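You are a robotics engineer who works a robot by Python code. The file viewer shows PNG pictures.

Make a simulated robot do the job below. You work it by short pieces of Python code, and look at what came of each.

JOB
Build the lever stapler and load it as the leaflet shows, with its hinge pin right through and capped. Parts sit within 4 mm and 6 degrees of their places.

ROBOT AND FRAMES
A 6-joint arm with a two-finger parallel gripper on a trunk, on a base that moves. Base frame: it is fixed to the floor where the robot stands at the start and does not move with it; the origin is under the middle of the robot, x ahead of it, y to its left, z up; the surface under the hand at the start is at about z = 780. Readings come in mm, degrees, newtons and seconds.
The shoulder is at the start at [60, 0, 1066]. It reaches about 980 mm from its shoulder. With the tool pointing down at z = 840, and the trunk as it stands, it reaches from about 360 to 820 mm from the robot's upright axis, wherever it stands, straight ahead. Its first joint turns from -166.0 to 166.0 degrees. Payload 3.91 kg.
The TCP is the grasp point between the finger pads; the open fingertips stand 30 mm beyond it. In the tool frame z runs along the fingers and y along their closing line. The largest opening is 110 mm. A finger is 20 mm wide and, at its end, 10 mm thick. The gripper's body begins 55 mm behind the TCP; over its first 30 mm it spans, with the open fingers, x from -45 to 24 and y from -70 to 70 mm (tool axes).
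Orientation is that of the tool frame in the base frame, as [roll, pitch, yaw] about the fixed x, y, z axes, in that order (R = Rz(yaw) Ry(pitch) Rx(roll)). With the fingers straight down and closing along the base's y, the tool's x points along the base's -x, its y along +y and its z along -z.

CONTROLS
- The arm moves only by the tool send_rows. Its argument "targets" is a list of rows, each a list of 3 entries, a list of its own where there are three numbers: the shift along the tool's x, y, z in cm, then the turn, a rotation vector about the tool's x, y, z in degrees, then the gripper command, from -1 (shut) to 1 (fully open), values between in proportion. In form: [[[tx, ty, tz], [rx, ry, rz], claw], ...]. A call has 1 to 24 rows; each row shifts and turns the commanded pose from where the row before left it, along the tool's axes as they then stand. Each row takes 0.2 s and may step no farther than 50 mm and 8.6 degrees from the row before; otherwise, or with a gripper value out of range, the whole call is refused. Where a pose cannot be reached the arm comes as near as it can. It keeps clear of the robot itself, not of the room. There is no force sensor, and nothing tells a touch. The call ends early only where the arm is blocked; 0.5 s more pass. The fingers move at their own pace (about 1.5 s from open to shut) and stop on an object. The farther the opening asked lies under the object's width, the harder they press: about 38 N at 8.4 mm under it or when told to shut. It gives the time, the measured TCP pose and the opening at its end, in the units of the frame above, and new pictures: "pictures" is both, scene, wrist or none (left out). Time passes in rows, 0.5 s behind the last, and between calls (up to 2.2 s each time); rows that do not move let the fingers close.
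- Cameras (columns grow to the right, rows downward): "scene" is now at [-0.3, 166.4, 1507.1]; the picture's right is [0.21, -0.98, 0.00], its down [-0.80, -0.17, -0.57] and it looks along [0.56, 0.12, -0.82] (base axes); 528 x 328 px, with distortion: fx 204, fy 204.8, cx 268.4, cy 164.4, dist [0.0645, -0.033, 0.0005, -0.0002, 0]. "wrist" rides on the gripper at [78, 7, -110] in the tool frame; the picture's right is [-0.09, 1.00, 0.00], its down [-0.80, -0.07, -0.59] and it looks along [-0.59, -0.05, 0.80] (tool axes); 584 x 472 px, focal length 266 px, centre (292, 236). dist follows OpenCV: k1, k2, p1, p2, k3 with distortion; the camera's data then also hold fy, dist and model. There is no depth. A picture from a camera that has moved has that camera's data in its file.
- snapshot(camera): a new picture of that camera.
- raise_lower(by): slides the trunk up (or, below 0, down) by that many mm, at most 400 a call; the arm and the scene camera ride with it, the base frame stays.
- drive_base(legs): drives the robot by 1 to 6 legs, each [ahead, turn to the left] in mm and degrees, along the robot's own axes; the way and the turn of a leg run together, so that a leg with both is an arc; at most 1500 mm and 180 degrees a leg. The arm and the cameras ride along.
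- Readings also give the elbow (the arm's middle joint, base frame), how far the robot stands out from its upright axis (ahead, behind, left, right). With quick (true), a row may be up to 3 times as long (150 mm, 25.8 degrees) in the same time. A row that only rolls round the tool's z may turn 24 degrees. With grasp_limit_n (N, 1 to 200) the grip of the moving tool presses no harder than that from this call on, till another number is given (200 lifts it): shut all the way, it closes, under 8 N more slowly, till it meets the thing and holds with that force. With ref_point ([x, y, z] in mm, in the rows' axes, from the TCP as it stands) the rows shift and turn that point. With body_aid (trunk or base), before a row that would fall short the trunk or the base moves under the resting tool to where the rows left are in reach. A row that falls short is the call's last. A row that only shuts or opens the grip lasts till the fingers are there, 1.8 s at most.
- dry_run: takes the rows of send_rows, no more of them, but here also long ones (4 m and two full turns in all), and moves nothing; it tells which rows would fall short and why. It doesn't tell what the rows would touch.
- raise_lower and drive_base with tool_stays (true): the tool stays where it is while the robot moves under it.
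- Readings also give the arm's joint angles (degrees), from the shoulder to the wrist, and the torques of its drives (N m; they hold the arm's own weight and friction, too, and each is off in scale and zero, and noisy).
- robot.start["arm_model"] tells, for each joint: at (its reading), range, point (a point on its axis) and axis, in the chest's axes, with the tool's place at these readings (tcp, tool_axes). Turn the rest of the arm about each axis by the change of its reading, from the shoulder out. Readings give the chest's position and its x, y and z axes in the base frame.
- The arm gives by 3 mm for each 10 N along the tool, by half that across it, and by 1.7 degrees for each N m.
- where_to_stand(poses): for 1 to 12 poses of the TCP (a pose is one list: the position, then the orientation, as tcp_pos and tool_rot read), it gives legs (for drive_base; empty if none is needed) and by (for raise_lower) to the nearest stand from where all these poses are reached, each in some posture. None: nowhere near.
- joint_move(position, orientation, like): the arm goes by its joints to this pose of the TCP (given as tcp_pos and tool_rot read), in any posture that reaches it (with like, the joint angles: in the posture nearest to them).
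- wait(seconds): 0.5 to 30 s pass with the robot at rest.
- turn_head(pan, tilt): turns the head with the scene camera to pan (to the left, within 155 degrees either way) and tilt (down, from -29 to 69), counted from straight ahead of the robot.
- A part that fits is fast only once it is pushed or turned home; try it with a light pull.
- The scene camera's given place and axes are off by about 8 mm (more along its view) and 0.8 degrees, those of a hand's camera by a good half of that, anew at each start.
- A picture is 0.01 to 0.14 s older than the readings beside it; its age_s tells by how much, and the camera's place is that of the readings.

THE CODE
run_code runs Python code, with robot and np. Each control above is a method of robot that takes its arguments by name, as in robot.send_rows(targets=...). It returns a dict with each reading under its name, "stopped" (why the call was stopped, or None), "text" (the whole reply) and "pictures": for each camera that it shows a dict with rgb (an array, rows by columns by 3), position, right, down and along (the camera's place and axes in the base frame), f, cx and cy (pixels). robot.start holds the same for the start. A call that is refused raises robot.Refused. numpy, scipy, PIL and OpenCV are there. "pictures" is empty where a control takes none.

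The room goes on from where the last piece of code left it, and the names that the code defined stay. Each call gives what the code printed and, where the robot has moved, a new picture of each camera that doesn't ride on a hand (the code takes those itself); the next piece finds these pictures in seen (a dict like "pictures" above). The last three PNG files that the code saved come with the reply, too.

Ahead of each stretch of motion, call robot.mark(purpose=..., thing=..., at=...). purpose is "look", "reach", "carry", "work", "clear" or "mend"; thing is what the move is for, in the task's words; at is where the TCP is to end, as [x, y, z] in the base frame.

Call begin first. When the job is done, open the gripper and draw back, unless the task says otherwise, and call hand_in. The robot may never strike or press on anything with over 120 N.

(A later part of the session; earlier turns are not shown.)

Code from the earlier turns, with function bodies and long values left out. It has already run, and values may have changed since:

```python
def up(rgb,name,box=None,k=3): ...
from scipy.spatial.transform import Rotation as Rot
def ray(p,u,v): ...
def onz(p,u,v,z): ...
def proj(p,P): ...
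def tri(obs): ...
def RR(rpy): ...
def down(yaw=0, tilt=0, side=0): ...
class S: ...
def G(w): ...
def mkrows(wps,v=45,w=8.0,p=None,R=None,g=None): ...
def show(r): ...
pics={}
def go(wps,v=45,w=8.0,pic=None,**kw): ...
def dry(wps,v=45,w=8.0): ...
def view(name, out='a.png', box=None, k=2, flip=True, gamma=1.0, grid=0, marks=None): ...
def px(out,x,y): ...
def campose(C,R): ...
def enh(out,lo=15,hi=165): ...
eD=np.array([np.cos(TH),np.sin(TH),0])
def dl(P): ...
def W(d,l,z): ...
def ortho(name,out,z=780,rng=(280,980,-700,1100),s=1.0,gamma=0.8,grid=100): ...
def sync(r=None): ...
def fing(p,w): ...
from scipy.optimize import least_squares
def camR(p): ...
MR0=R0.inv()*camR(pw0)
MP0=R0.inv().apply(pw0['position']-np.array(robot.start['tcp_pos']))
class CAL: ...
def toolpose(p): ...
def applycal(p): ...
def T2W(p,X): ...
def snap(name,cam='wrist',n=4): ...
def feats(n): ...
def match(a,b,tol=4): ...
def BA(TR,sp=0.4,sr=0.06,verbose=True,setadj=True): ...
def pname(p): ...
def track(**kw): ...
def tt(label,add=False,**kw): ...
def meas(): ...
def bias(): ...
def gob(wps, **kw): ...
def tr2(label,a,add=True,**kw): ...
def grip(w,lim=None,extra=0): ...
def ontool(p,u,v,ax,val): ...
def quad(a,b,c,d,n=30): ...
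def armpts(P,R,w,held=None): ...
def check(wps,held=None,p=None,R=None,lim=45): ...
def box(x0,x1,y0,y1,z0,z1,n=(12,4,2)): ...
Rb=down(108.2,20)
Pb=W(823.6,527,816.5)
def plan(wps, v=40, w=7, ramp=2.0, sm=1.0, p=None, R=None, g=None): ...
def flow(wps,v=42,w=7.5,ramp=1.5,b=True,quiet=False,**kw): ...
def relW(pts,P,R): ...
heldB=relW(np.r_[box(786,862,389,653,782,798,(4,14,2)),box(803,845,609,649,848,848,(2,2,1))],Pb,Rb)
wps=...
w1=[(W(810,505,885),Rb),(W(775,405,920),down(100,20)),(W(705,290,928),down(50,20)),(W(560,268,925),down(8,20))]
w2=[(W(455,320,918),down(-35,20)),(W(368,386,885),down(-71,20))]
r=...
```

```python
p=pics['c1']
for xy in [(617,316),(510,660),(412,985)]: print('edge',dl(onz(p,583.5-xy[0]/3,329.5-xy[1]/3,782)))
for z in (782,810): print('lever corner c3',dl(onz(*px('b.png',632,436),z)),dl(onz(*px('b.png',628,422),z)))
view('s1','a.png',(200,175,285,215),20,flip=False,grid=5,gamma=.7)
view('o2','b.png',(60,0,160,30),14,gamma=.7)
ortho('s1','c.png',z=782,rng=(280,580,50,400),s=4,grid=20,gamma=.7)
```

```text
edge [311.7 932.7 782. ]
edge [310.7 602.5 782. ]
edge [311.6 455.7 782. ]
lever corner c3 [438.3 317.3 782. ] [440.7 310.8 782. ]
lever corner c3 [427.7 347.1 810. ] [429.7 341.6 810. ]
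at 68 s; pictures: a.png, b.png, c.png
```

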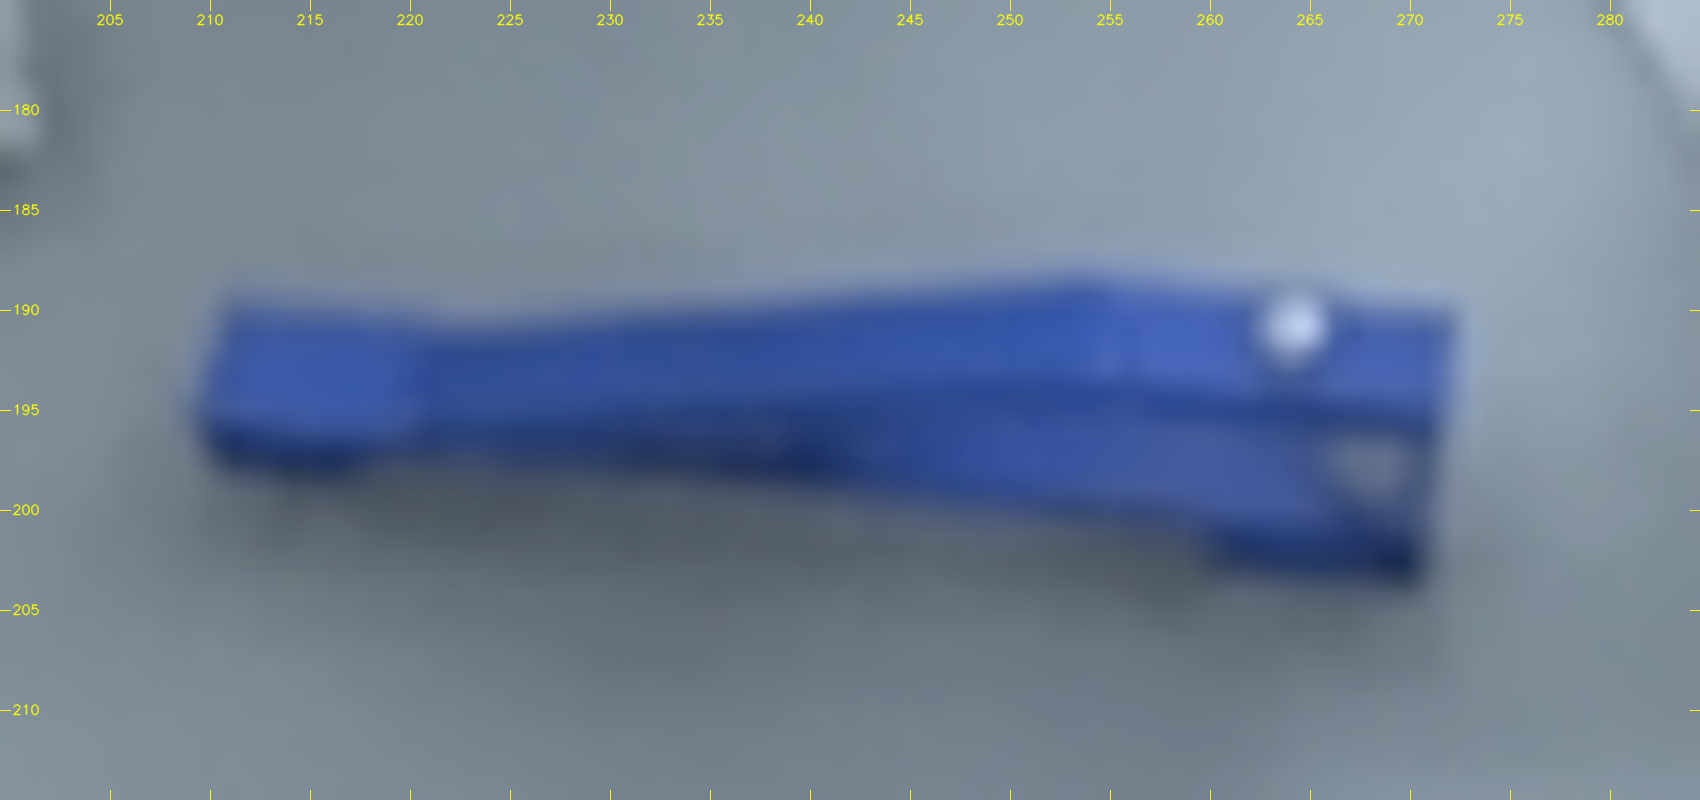

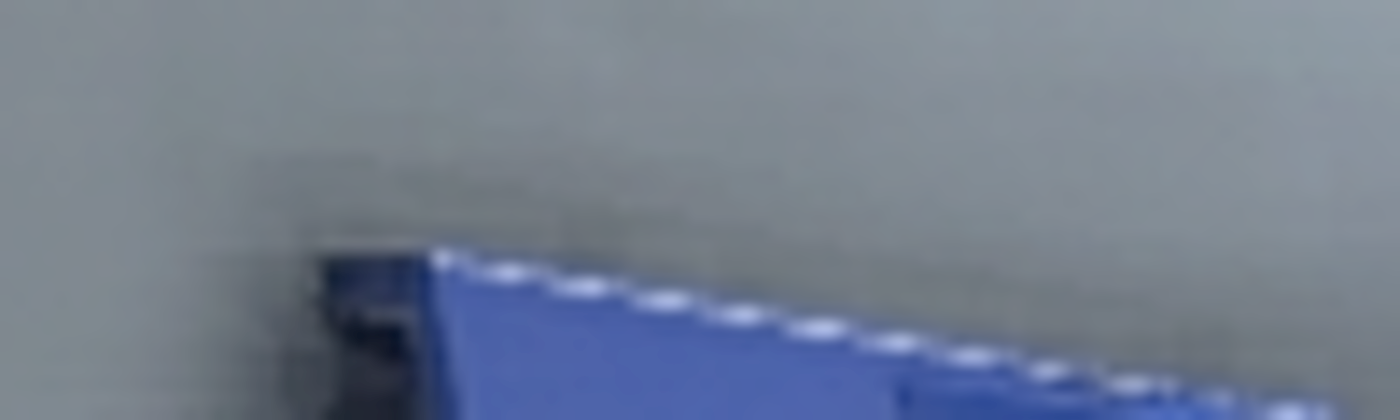

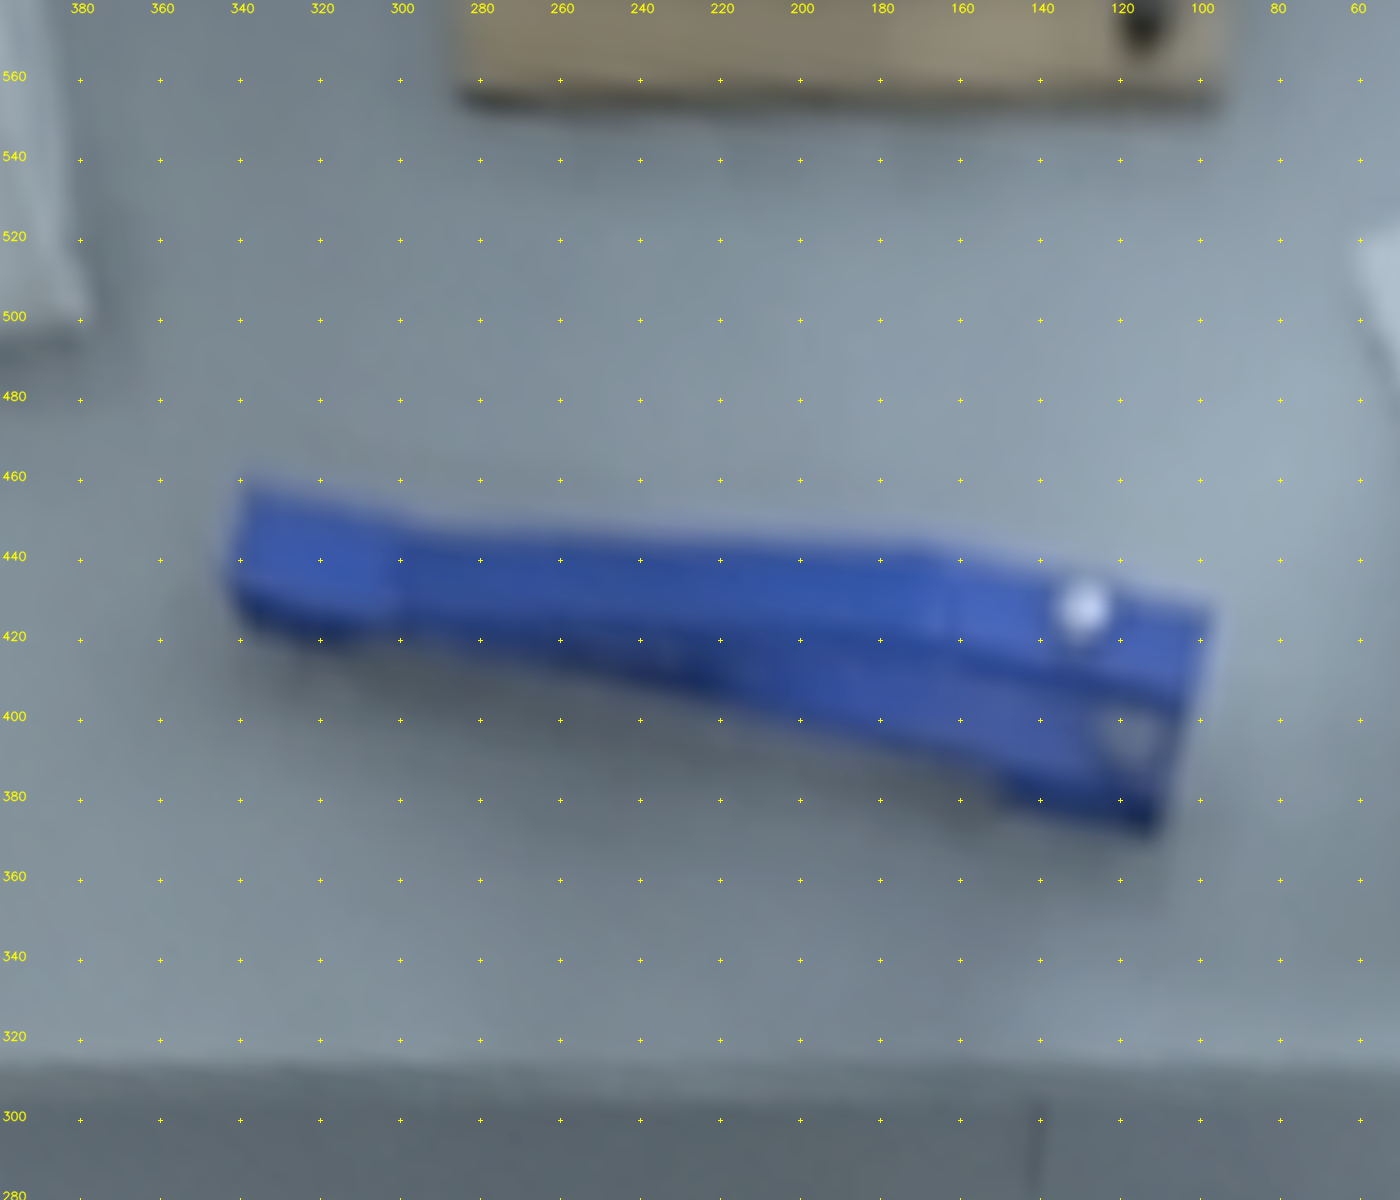

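```python
Rp=down(-72.5,20)
dry([(W(361,401,850),Rp),(W(361,401,815),Rp)])
r=flow([(W(361,400,850),Rp),(W(361,401,826),Rp,None,18)],30,7,2)
snap('c4'); view('c4','a.png',(0,0,584,330),3,gamma=.7)
```

```text
every row is in reach
rows 5 t 69.3 at [361.6 400.2 824.5] miss [ 0.6 -0.8 -1.5] [-0.2 -0.   0. ] lag [ 0.8  0.3 -1.7] w 75.8 
   q [17.0, 46.9, 0.0, 121.7, -13.8, 31.0, 172.0] tq [0.97, -24.21, 0.43, -3.16, -0.32, 1.23, 0.04]
at 69 s; pictures: scene, a.png
```

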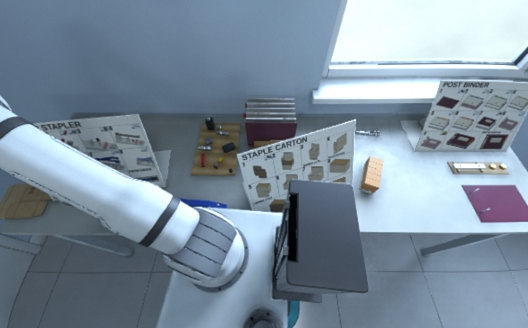

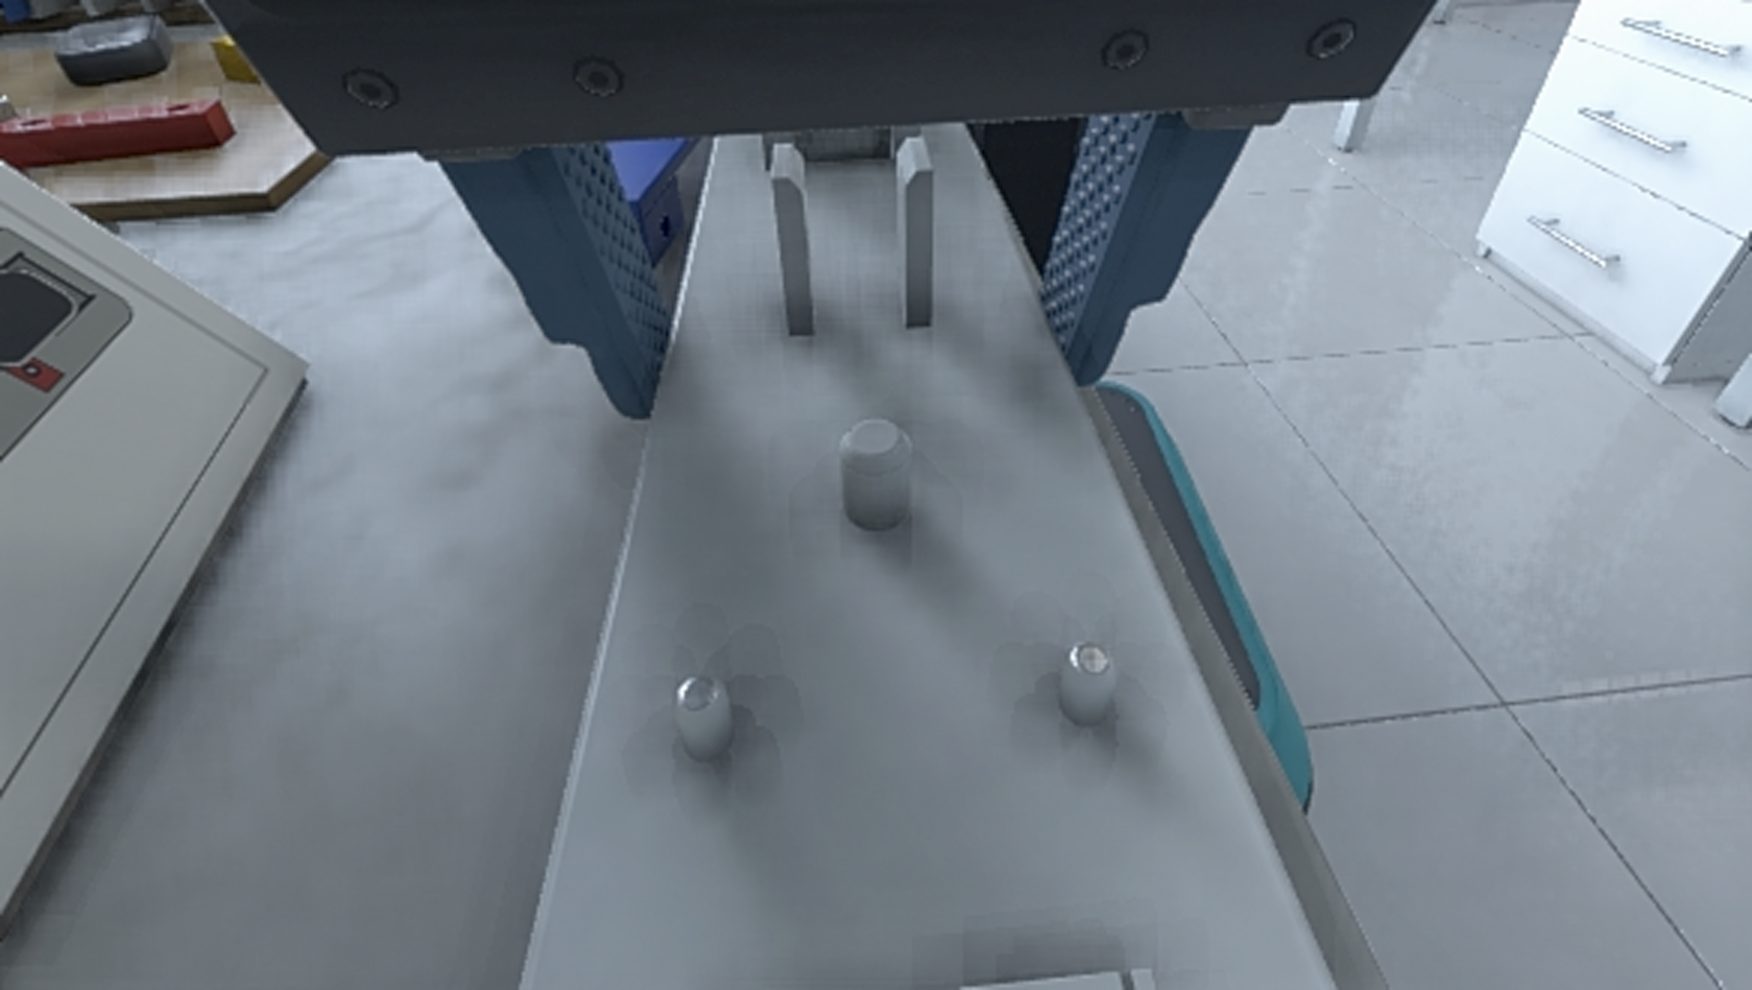

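```python
r=flow([(W(361.6,400.2,813.5),None)],6,7,1.5)
robot.mark(purpose='clear',thing='stapler base',at=[float(x) for x in W(365,410,900)])
grip(92); snap('d0')
r=flow([(W(362,402,870),None),(W(372,425,915),down(-60,8))],35,7,1.5)
snap('d1'); view('d1','a.png',(0,0,584,330),3,gamma=.7)
```

```text
rows 4 t 70.3 at [361.5 400.8 816.7] miss [-0.1  0.6  3.2] None lag [0.8 0.9 1.5] w 75.8 
   q [17.0, 48.1, 0.0, 121.4, -14.3, 30.0, 172.6] tq [0.09, -22.62, 0.46, -4.13, -0.2, 1.23, -0.05]
t 71.9 tcp [211.7 493.4 814.9] rot [-180.0, 20.0, 107.6] w 91.6 stopped None
   err [ 0.8 -2.2 -0.3] [ 0. -0.  0.] q [17.1, 48.3, 0.0, 121.4, -14.3, 29.9, 172.6] tq [0.73, -20.2, 0.45, -2.7, -0.17, 0.38, -0.03]
rows 6 t 73.6 at [372.  424.5 915.5] miss [ 0.  -0.5  0.5] [-0.   0.1 -0.2] lag [ 0.5  0.6 -0.1] w 91.6 
   q [18.4, 31.3, 0.0, 126.8, -9.0, 28.8, 153.5] tq [0.74, -16.57, 0.39, -4.81, -0.16, 0.08, 0.03]
at 74 s; pictures: scene, a.png
```

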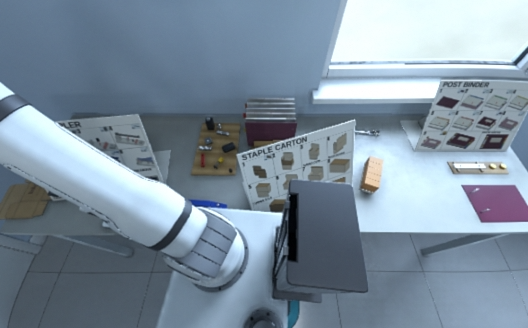

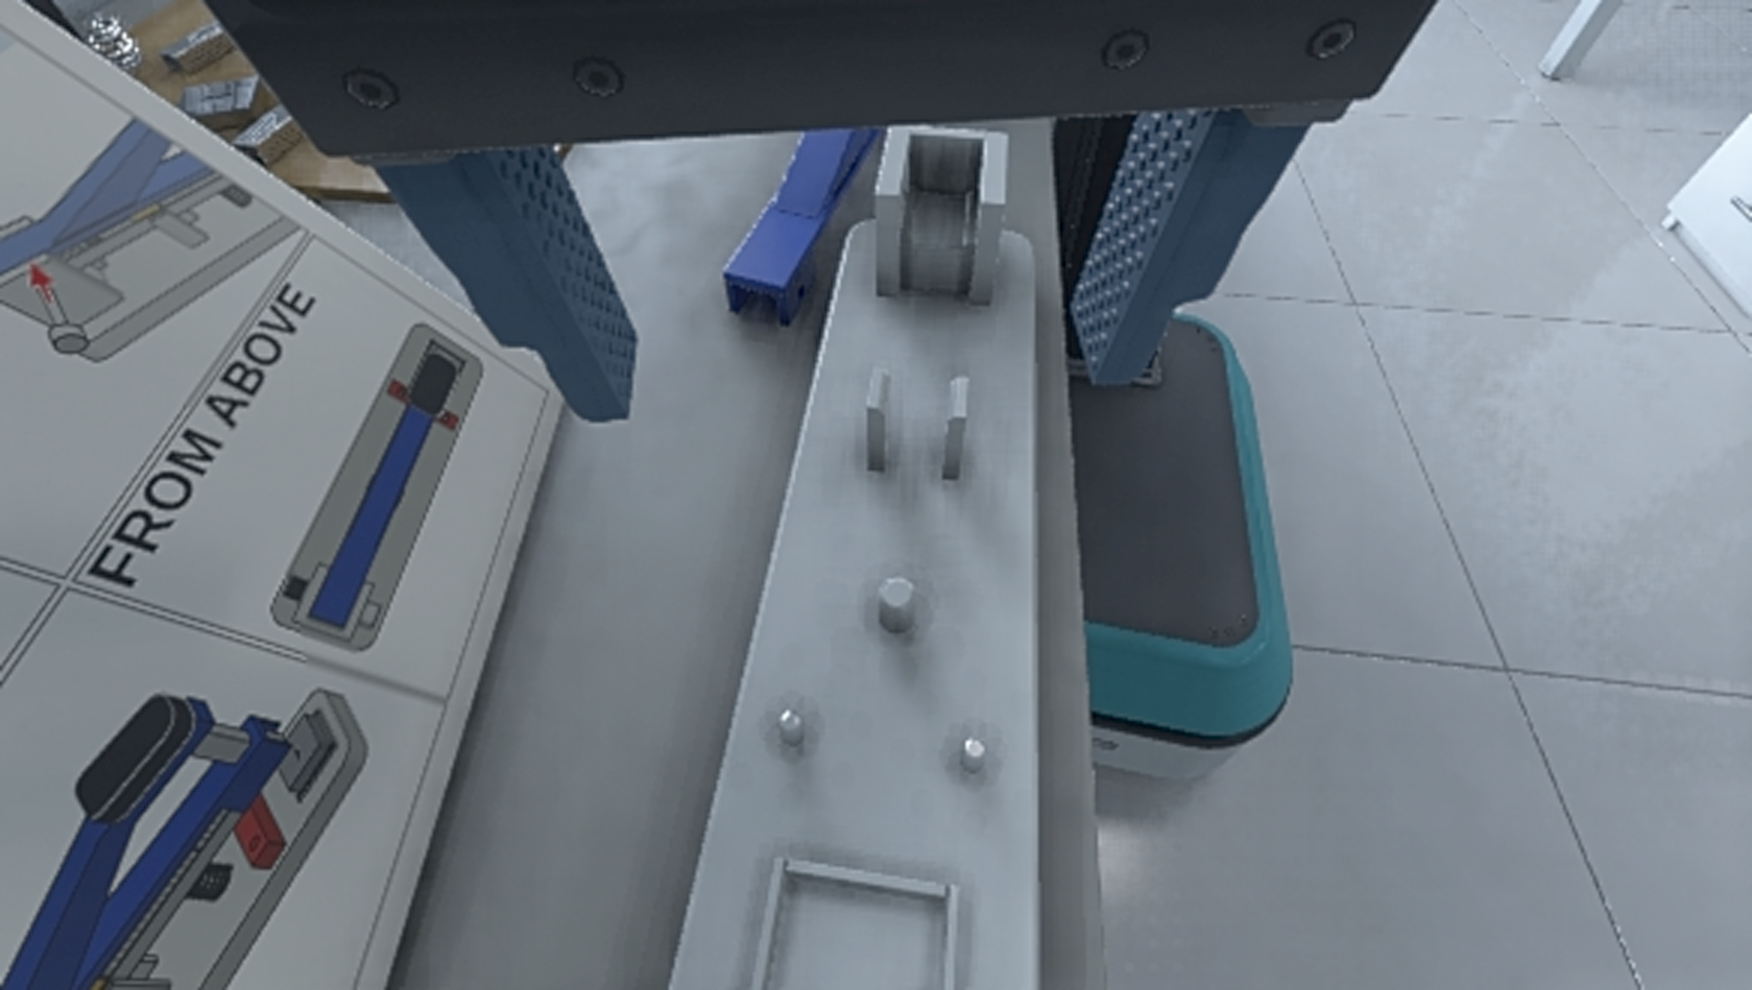

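```python
view('d1','a.png',(225,160,325,295),10,gamma=.8); enh('a.png',40,200)
view('d1','b.png',(225,0,365,150),9,gamma=.8); enh('b.png',40,200)
view('d0','c.png',(190,0,390,295),5,gamma=.8); enh('c.png',40,200)
```

```text
at 74 s; pictures: a.png, b.png, c.png
```

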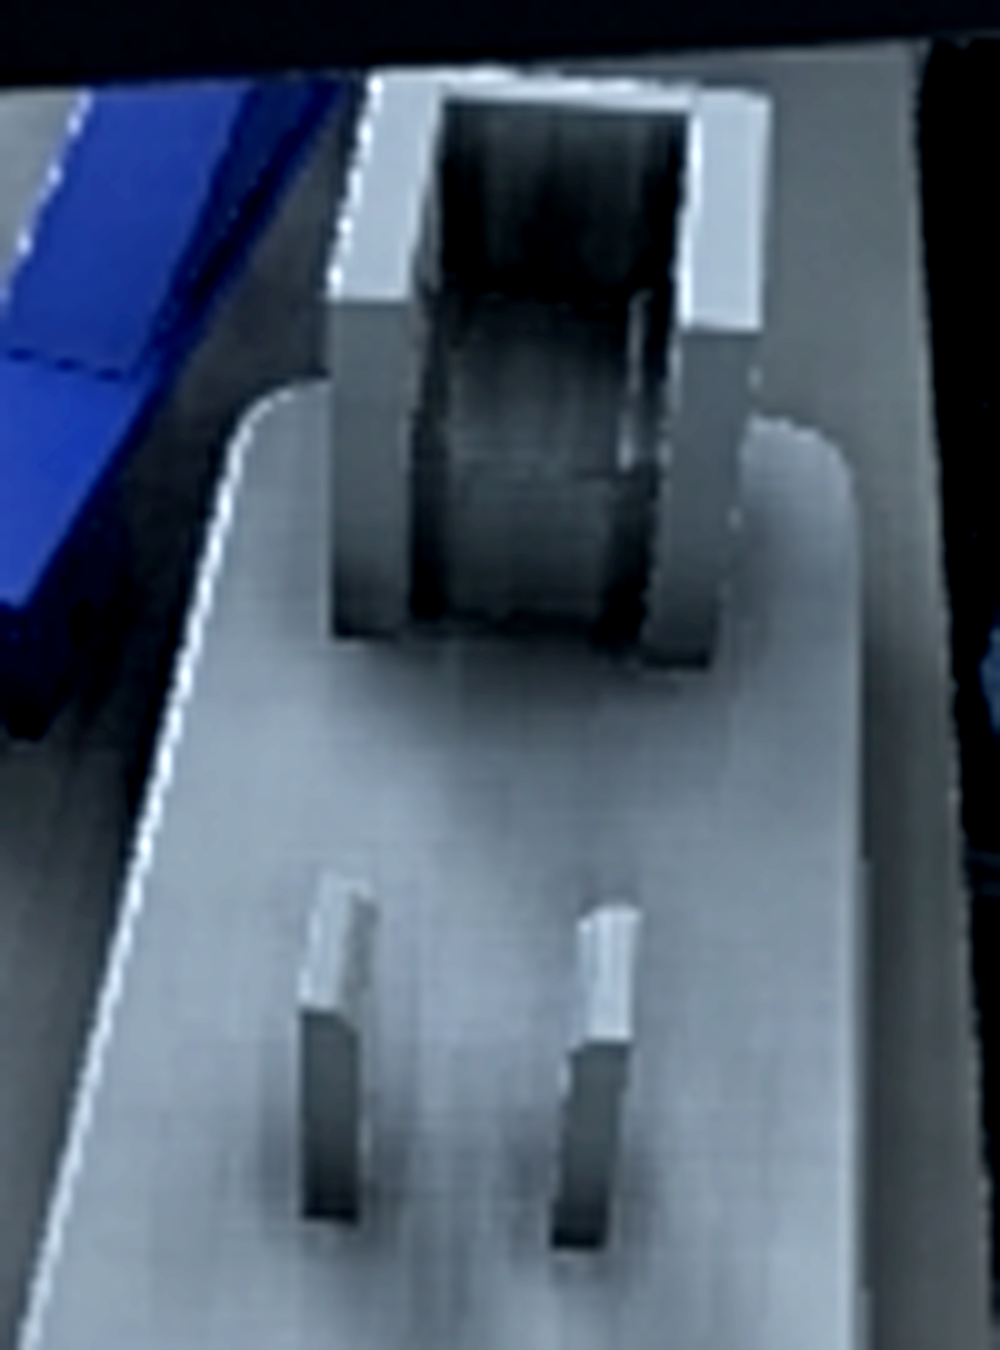

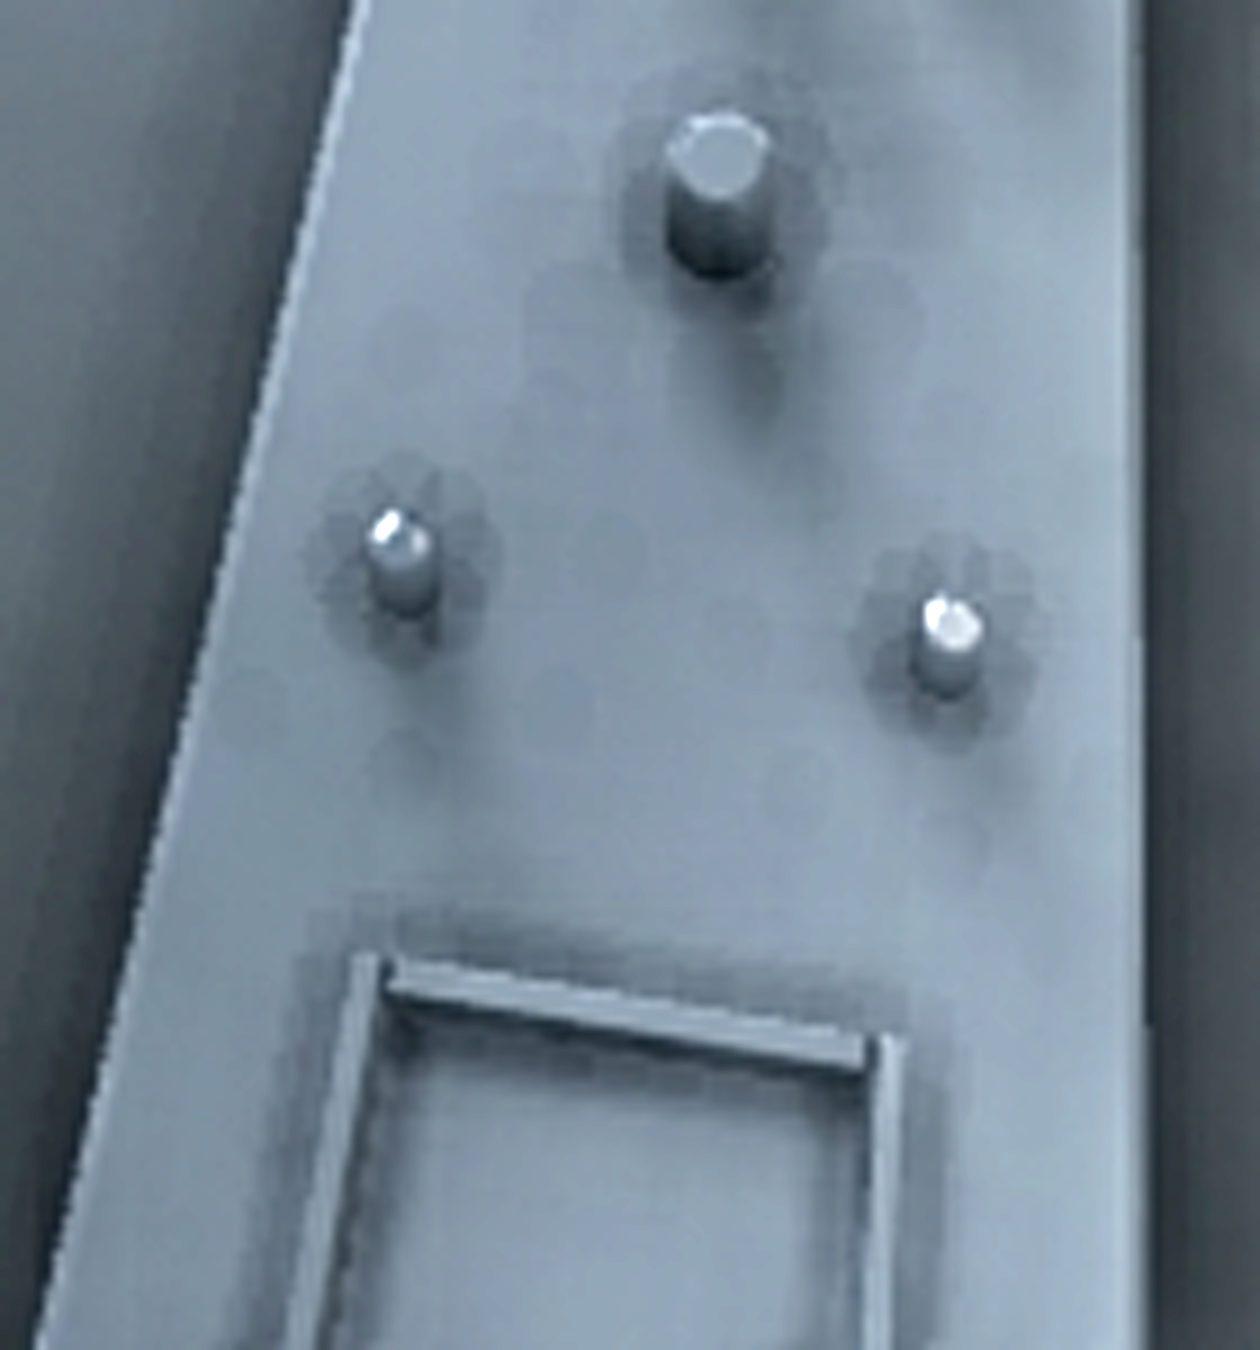

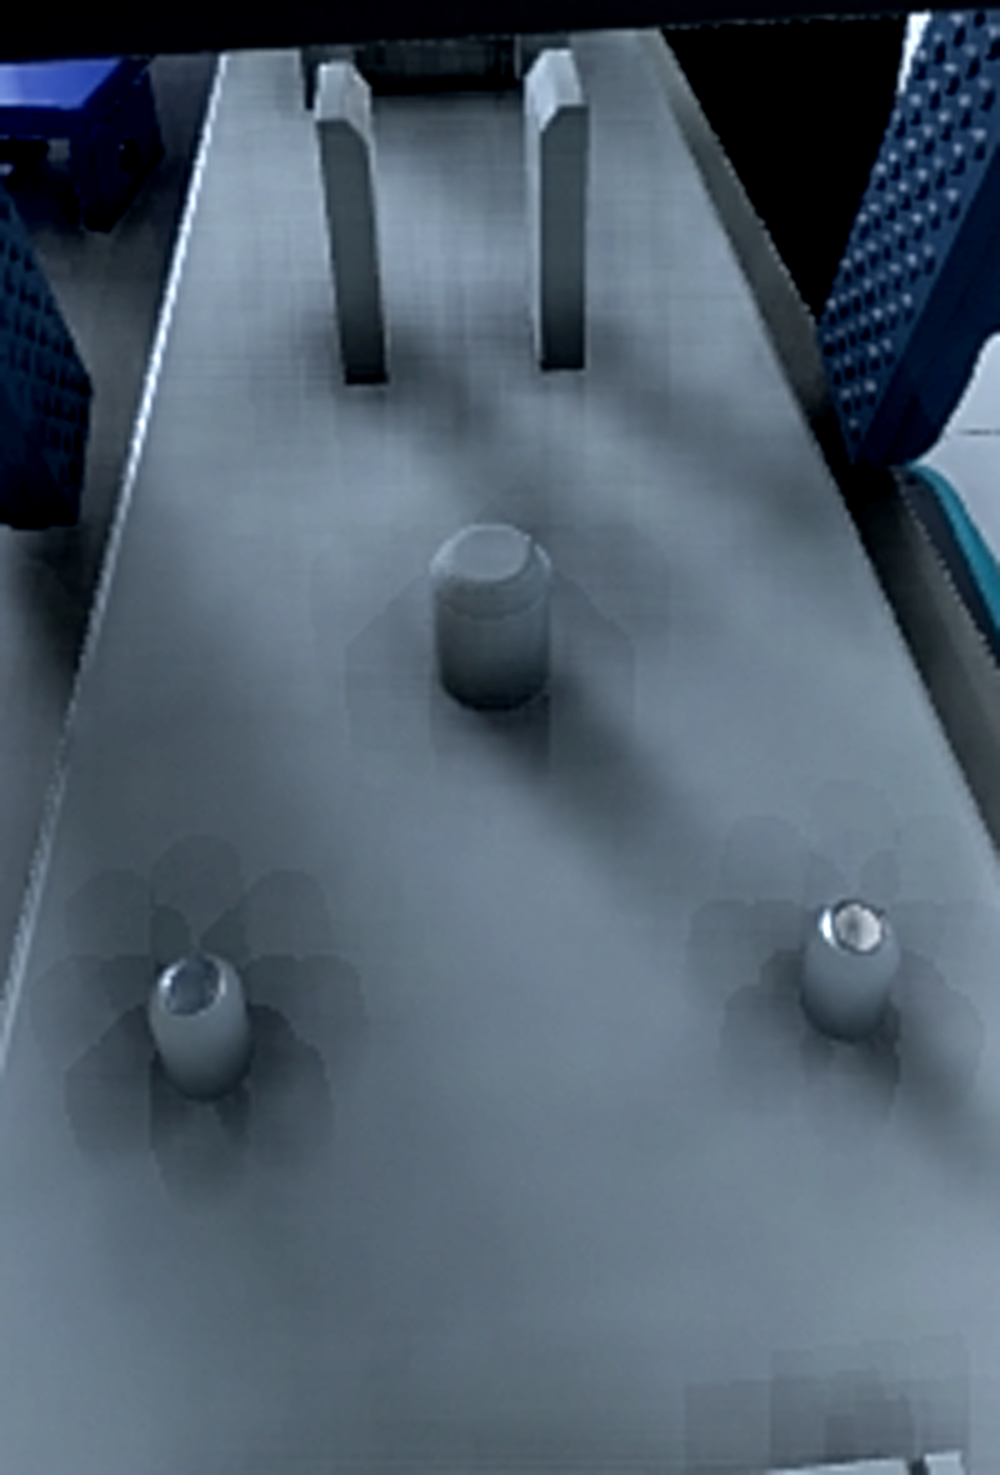

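```python
def vpx(name,box,k,x,y,flip=True):
    u0,v0,u1,v1=box; w_=(u1-u0)*k; h=(v1-v0)*k
    if flip: x,y=w_-1-x,h-1-y
    return name,(x+.5)/k-.5+u0,(y+.5)/k-.5+v0
def clicks(out,lst):
    r=[]
    for expr,x,y in lst:
        p,u,v=px(out,x,y); r.append((pname(p),u,v,expr))
    return r
def clicks2(name,box,k,lst): return [vpx(name,box,k,x,y)+(e,) for e,x,y in lst]
def frameof(q):  # q = d,l,z,yaw(deg from d axis)[,pitch,roll]
    q=list(q)+[0]*(6-len(q))
    return W(*q[:3]),Rot.from_euler('z',q[3]+19,degrees=True)*Rot.from_euler('y',q[4],degrees=True)*Rot.from_euler('x',q[5],degrees=True)
def fit(groups,par,poses,fixed=(),sp=.4,sr=.06,psig=None,verbose=True,keepadj=False):
    # groups: {posekey:[(pic,u,v,expr)]}
    pn=[k for k in par if k not in fixed]; names=sorted({o[0] for g in groups.values() for o in g}); keys=list(groups)
    x0=np.r_[[par[k] for k in pn],np.concatenate([poses[k] for k in keys]),np.zeros(6*len(names))]
    code={o[3]:compile('('+o[3]+')','','eval') for g in groups.values() for o in g}
    tps={n:toolpose(pics[n]) for n in names}; Rm=MR0*Rot.from_rotvec(np.radians(CAL.dr))
    def unpack(x):
        P=dict(par); P.update(zip(pn,x)); i=len(pn); Q={}
        for k in keys: Q[k]=x[i:i+len(poses[k])]; i+=len(poses[k])
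        return P,Q,x[i:].reshape(-1,6)
    def res(x,raw=False):
        P,Q,ad=unpack(x); e=[]
        cams={}
        for n,a in zip(names,ad):
            Rt=Rot.from_rotvec(np.radians(a[3:]))*tps[n][1]; cams[n]=(tps[n][0]+a[:3]+Rt.apply(MP0+CAL.dp),(Rt*Rm).as_matrix())
        for k in keys:
            o,R=frameof(Q[k]); M=R.as_matrix()
            for n,u,v,ex in groups[k]:
                c=(o+M@np.array(eval(code[ex],{},P),float)-cams[n][0])@cams[n][1]; e.append(c[:2]/c[2]*CAL.f+[CAL.cx,CAL.cy]-[u,v])
        e=np.array(e)
        if raw: return e
        e=e/.4; e=e/np.sqrt(np.sqrt(1+(e**2).sum(1,keepdims=True)/3))
        pr=[(Q[k]-np.array(poses[k]))/np.array((psig or {}).get(k,[50]*len(poses[k]))) for k in keys]
        return np.r_[e.ravel(),(ad/[sp,sp,sp,sr,sr,sr]).ravel(),(x[:len(pn)]-x0[:len(pn)])/10,np.concatenate(pr)]
    s=least_squares(res,x0); P,Q,ad=unpack(s.x); e=res(s.x,True)
    if verbose:
        print({k:round(float(P[k]),2) for k in pn}); 
        for k in keys: print(k,np.round(Q[k],2).tolist())
        for n,a in zip(names,ad): print('  ',n,np.round(dl(a[:3]),2).tolist(),np.round(a[3:],2).tolist())
        allo=[o for k in keys for o in groups[k]]
        print('rms',np.sqrt((e**2).mean()).round(2),'big',[(o[0],o[3],np.round(x,1).tolist()) for o,x in zip(allo,e) if np.abs(x).max()>1])
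    if keepadj:
        for n,a in zip(names,ad): pics[n]['adj']=a; applycal(pics[n])
    return P,Q
gC=clicks('a.png',[('xf,-to,th',328,299),('xf,-ti,th',408,301),('xf,ti,th',681,331),('xf,to,th',760,332),('xb,to,th',769,95),('xf,-to,0',334,638),('xf,to,0',710,670),('px1,-po,ph',301,1007),('px1,po,ph',630,1042),('px0,po,ph',640,908),('px1,-po,0',305,1217),('px1,-pi,0',357,1223),('px1,pi,0',553,1248),('px1,po,0',602,1251),('xi,ti,th',692,114),('xi,-ti,th',441,100)])
gC+=clicks('b.png',[('sx,0,sz',718,155),('gx,-gy,gz',399,538),('gx,gy,gz',953,621),('fx0,-fy,fz',355,953),('fx0,fy,fz',905,1038)])
gC+=clicks('c.png',[('px1,-po,0',346,384),('px1,-pi,0',388,383),('px1,pi,0',542,370),('px1,po,0',585,369),('px1,-po,ph',316,121),('px1,po,ph',587,104),('px0,po,ph',570,50),('px0,-po,ph',318,63),('sx,0,sz',489,553),('gx,-gy,gz',192,984),('gx,gy,gz',856,926),('fx0,fy,fz',960,1454)])
gA=clicks2('b2',(290,80,530,225),7,[('xb,-to,th',262,474),('xf,-to,th',803,436),('xf,-ti,th',830,355),('xb,to,th',503,101),('xf,to,th',935,72),('xf,ti,th',918,128),('0,-to,hz',608,581),('0,ti,hz',747,263),('xf,-to,0',955,788),('xb,-to,0',528,830),('xi,ti,th',517,158)])
gA+=clicks2('b2',(50,100,300,215),7,[('sx,0,sz',568,333),('gx,gy,gz',785,184),('gx,-gy,gz',975,524),('fx0,-fy,fz',1208,521),('fx1,-fy,fz',1578,488),('fx0,fy,fz',1000,214),('fx1,fy,fz',1322,187),('px1,-po,0',150,576),('px0,-po,0',10,585)])
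gA+=clicks2('b1',(165,105,425,210),7,[('xb,-to,th',90,386),('xf,-to,th',366,372),('xf,-ti,th',374,321),('xb,to,th',139,119),('xf,to,th',394,104),('0,-to,hz',260,413),('sx,0,sz',1128,272),('fx0,fy,fz',1418,172),('fx1,-fy,fz',1675,370)])
BP=dict(xf=20,xb=-20,xi=-14,to=21.5,ti=13.5,th=49.5,hz=34,px0=80,px1=94,pi=9,po=13.5,ph=32,sx=136,sz=13,gx=168,gy=22.5,gz=10,fx0=194.5,fx1=230.5,fy=20,fz=3)
BP,Q=fit({'A':gA,'C':gC},BP,{'A':[833,634,798,-90.5],'C':[358,300,798,88.5]})
QB=Q['C']
```

```text
{'xf': 19.67, 'xb': -19.77, 'xi': -15.59, 'to': 21.22, 'ti': 13.46, 'th': 48.91, 'hz': 33.6, 'px0': 79.71, 'px1': 93.46, 'pi': 8.95, 'po': 13.8, 'ph': 33.53, 'sx': 136.24, 'sz': 13.64, 'gx': 167.91, 'gy': 21.66, 'gz': 8.71, 'fx0': 193.4, 'fx1': 229.73, 'fy': 19.9, 'fz': 3.0}
A [833.22, 633.99, 797.82, -90.57]
C [359.0, 300.56, 797.22, 88.51]
   b1 [-0.16, 0.49, -0.09] [0.01, 0.02, 0.04]
   b2 [0.16, -0.49, 0.09] [-0.01, -0.0, -0.03]
   d0 [0.42, -1.1, -0.06] [0.01, -0.01, -0.02]
   d1 [-0.42, 1.1, 0.06] [0.02, 0.03, 0.01]
rms 0.32 big [('b2', 'xf,-to,0', [-1.0, 0.1]), ('b2', 'xb,-to,0', [1.6, 0.5])]
at 74 s; pictures: none, as the robot has not moved
```

```python
view('o1','a.png',(280,90,350,220),11,gamma=.8)
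view('o3','b.png',(100,115,180,215),14,gamma=.8)
view('c3','c.png',(420,200,584,290),10,gamma=.8)
```

```text
at 74 s; pictures: a.png, b.png, c.png
```

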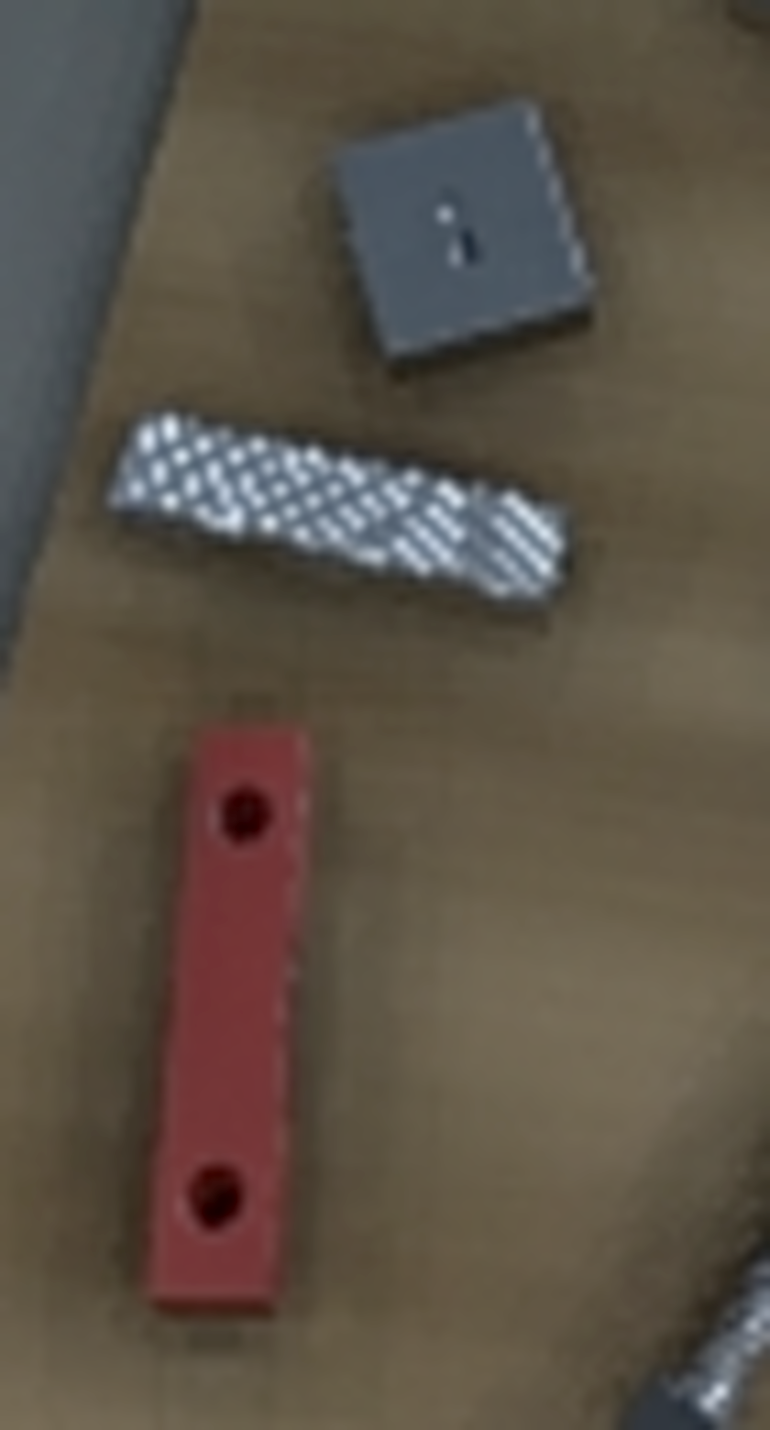

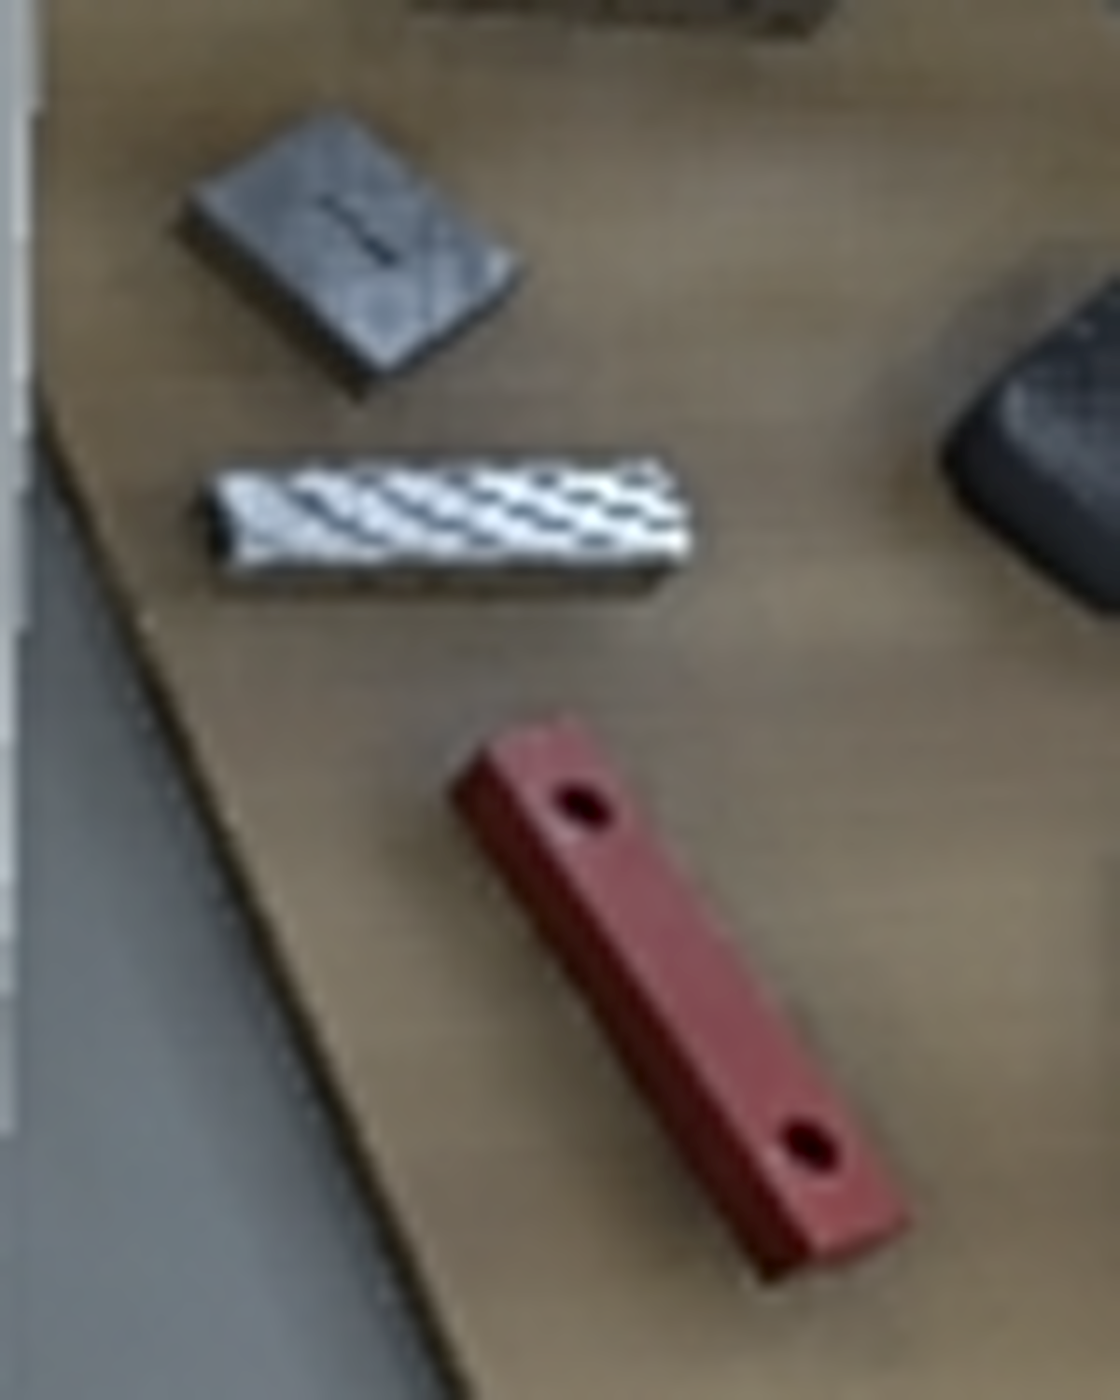

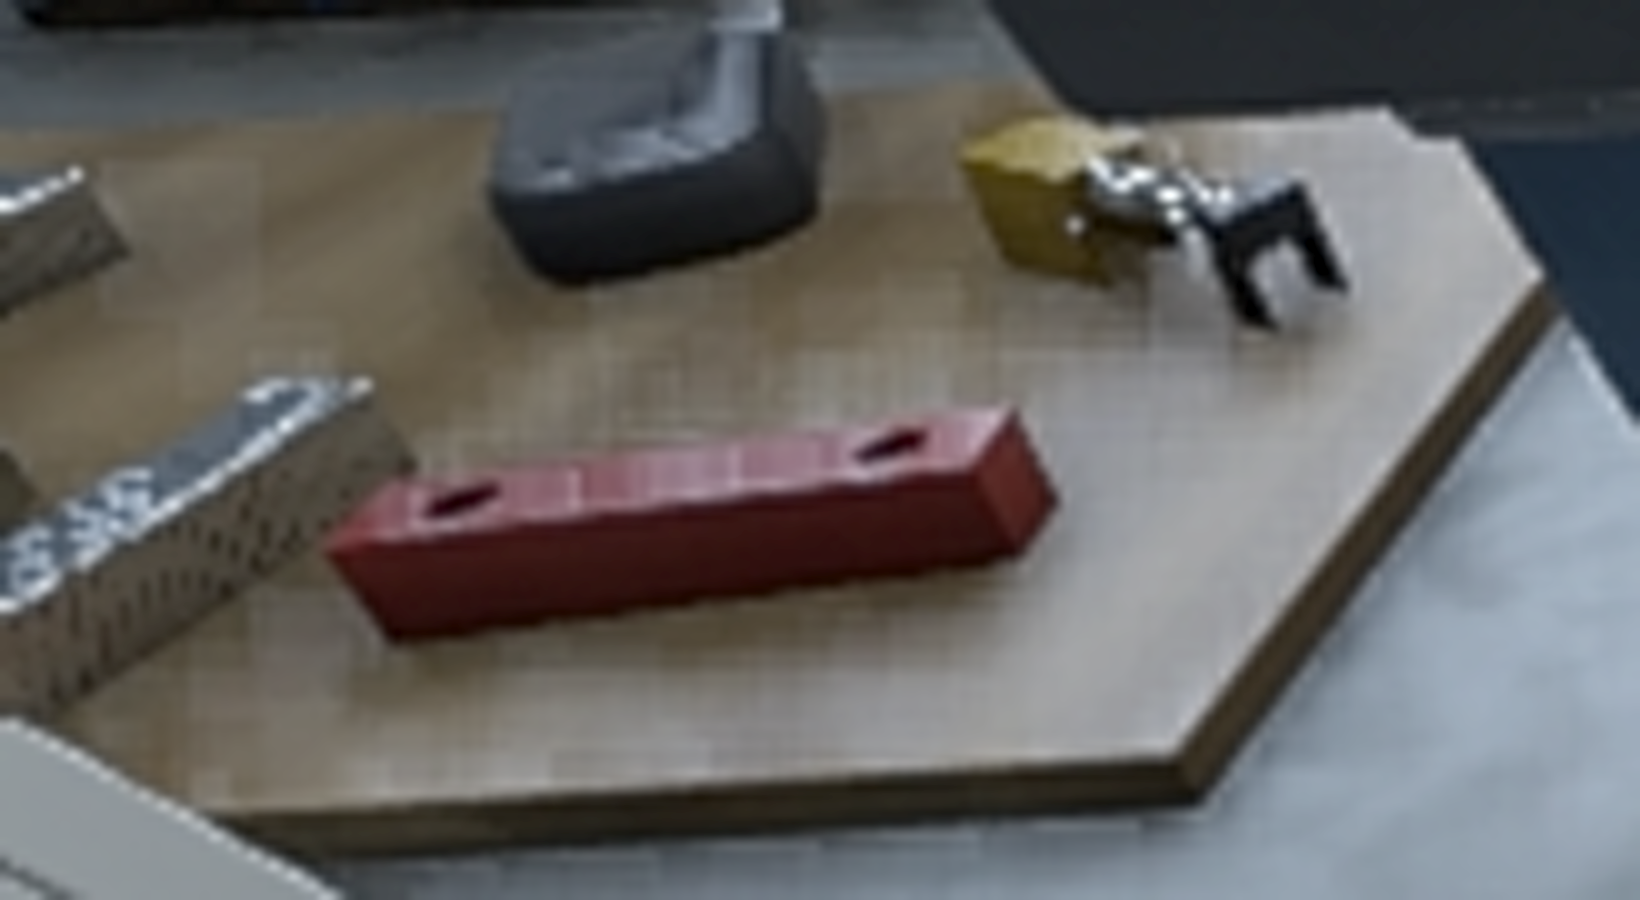

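```python
gR=clicks('a.png',[('hx,0,H',246,813),('-hx,0,H',216,1196),('L,Wd,H',194,724),('L,-Wd,H',311,726),('-L,Wd,H',146,1298),('-L,-Wd,H',279,1301)])
gR+=clicks('b.png',[('hx,0,H',584,804),('-hx,0,H',809,1145),('L,Wd,H',484,745),('L,-Wd,H',572,712),('-L,Wd,H',818,1260),('-L,-Wd,H',910,1220),('-L,Wd,0',768,1285),('L,Wd,0',445,788)])
gR+=clicks('c.png',[('hx,0,H',460,500),('-hx,0,H',890,446),('L,Wd,H',324,547),('-L,Wd,H',971,470),('-L,-Wd,H',1014,403),('-L,Wd,0',1017,560),('L,Wd,0',390,645),('-L,-Wd,0',1060,497)])
RP,Q=fit({'R':gR},dict(L=31,Wd=6,H=12,hx=21.7),{'R':[612,232,788,8]}); QR=Q['R']
gAn=clicks('a.png',[('L,Wd,H',330,152),('L,-Wd,H',532,96),('-L,Wd,H',390,360),('-L,-Wd,H',597,298)])+clicks('b.png',[('L,Wd,H',186,200),('L,-Wd,H',336,105),('-L,Wd,H',380,377),('-L,-Wd,H',528,266),('-L,Wd,0',358,402)])
AP,Q=fit({'A':gAn},dict(L=17,Wd=16,H=9),{'A':[722,226,788,22]}); QA=Q['A']
gS=clicks('a.png',[('L,-Wd,H',143,409),('L,Wd,H',108,503),('-L,-Wd,H',572,512),('-L,Wd,H',553,604)])+clicks('b.png',[('L,-Wd,H',208,467),('L,Wd,H',236,567),('-L,-Wd,H',660,458),('-L,Wd,H',696,556),('-L,Wd,0',650,596)])+clicks('c.png',[('-L,Wd,H',372,382),('-L,Wd,0',420,465)])
SP,Q=fit({'S':gS},dict(L=30,Wd=6.5,H=13),{'S':[678,232,788,86]}); QS1=Q['S']
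print(dl(onz(*px('c.png',1180,757),QR[2])),dl(onz(*px('c.png',1203,803),782)))
```

```text
{'L': 32.7, 'Wd': 7.17, 'H': 13.09, 'hx': 22.04}
R [614.04, 226.81, 788.14, 8.49]
   c3 [0.88, 0.94, -0.24] [0.05, 0.01, 0.15]
   o1 [-0.62, -0.14, -0.21] [-0.04, 0.06, 0.01]
   o3 [-0.25, -0.81, 0.45] [-0.16, -0.03, -0.05]
rms 0.35 big [('o3', '-L,-Wd,H', [-1.2, 0.1])]
{'L': 17.18, 'Wd': 15.54, 'H': 8.37}
A [725.56, 219.46, 786.27, 25.93]
   o1 [-0.13, -0.01, -0.07] [-0.01, 0.02, 0.0]
   o3 [0.13, 0.01, 0.07] [0.0, -0.02, 0.02]
rms 0.21 big []
{'L': 30.69, 'Wd': 7.03, 'H': 11.33}
S [678.74, 227.16, 787.91, 84.75]
   c3 [0.4, 0.5, -0.22] [0.03, 0.02, 0.09]
   o1 [-0.25, 0.02, -0.06] [-0.01, 0.03, 0.01]
   o3 [-0.15, -0.52, 0.28] [-0.1, -0.03, -0.05]
rms 0.48 big [('o3', '-L,Wd,0', [-1.1, -0.0]), ('c3', '-L,Wd,H', [0.7, -1.1])]
[542.3 268.4 788.1] [542.1 268.6 782. ]
at 74 s; pictures: none, as the robot has not moved
```

```python
Rr=down(19+QR[3]); Pr=W(QR[0],QR[1],821)
wps=[(W(440,310,925),down(-20,3),55),(W(560,240,910),down(20),34),(Pr+[0,0,38],Rr,32)]
check(wps)
robot.mark(purpose='reach',thing='red paper stop',at=[float(x) for x in Pr])
flow(wps,42,7.5,1.5)
snap('r1'); p=pics['r1']
def objpts(q,pts): o,R=frameof(q); return o+R.apply(np.array(pts,float))
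def rect(L,Wd,z,x=0): return [[x+L,Wd,z],[x+L,-Wd,z],[x-L,-Wd,z],[x-L,Wd,z],[x+L,Wd,z]]
def circ(x,y,z,r,n=24): return [[x+r*np.cos(a),y+r*np.sin(a),z] for a in np.linspace(0,2*np.pi,n+1)]
view('r1','a.png',(190,60,400,270),6,gamma=.8,marks=[(objpts(QR,rect(RP['L'],RP['Wd'],RP['H'])),(0,255,0),'l')])
```

```text
clear: {} L 334 445
rows 15 t 77.1 at [615.5 227.3 857.2] miss [ 1.4  0.5 -1.8] [ 0.4  0.2 -0.2] lag [ 1.9  1.1 -1.9] w 32.7 
   q [64.8, 41.2, 0.0, 120.7, 1.3, 18.4, 10.2] tq [0.47, -19.98, 0.49, -4.17, -0.29, -0.07, 0.03]
at 77 s; pictures: scene, a.png
```

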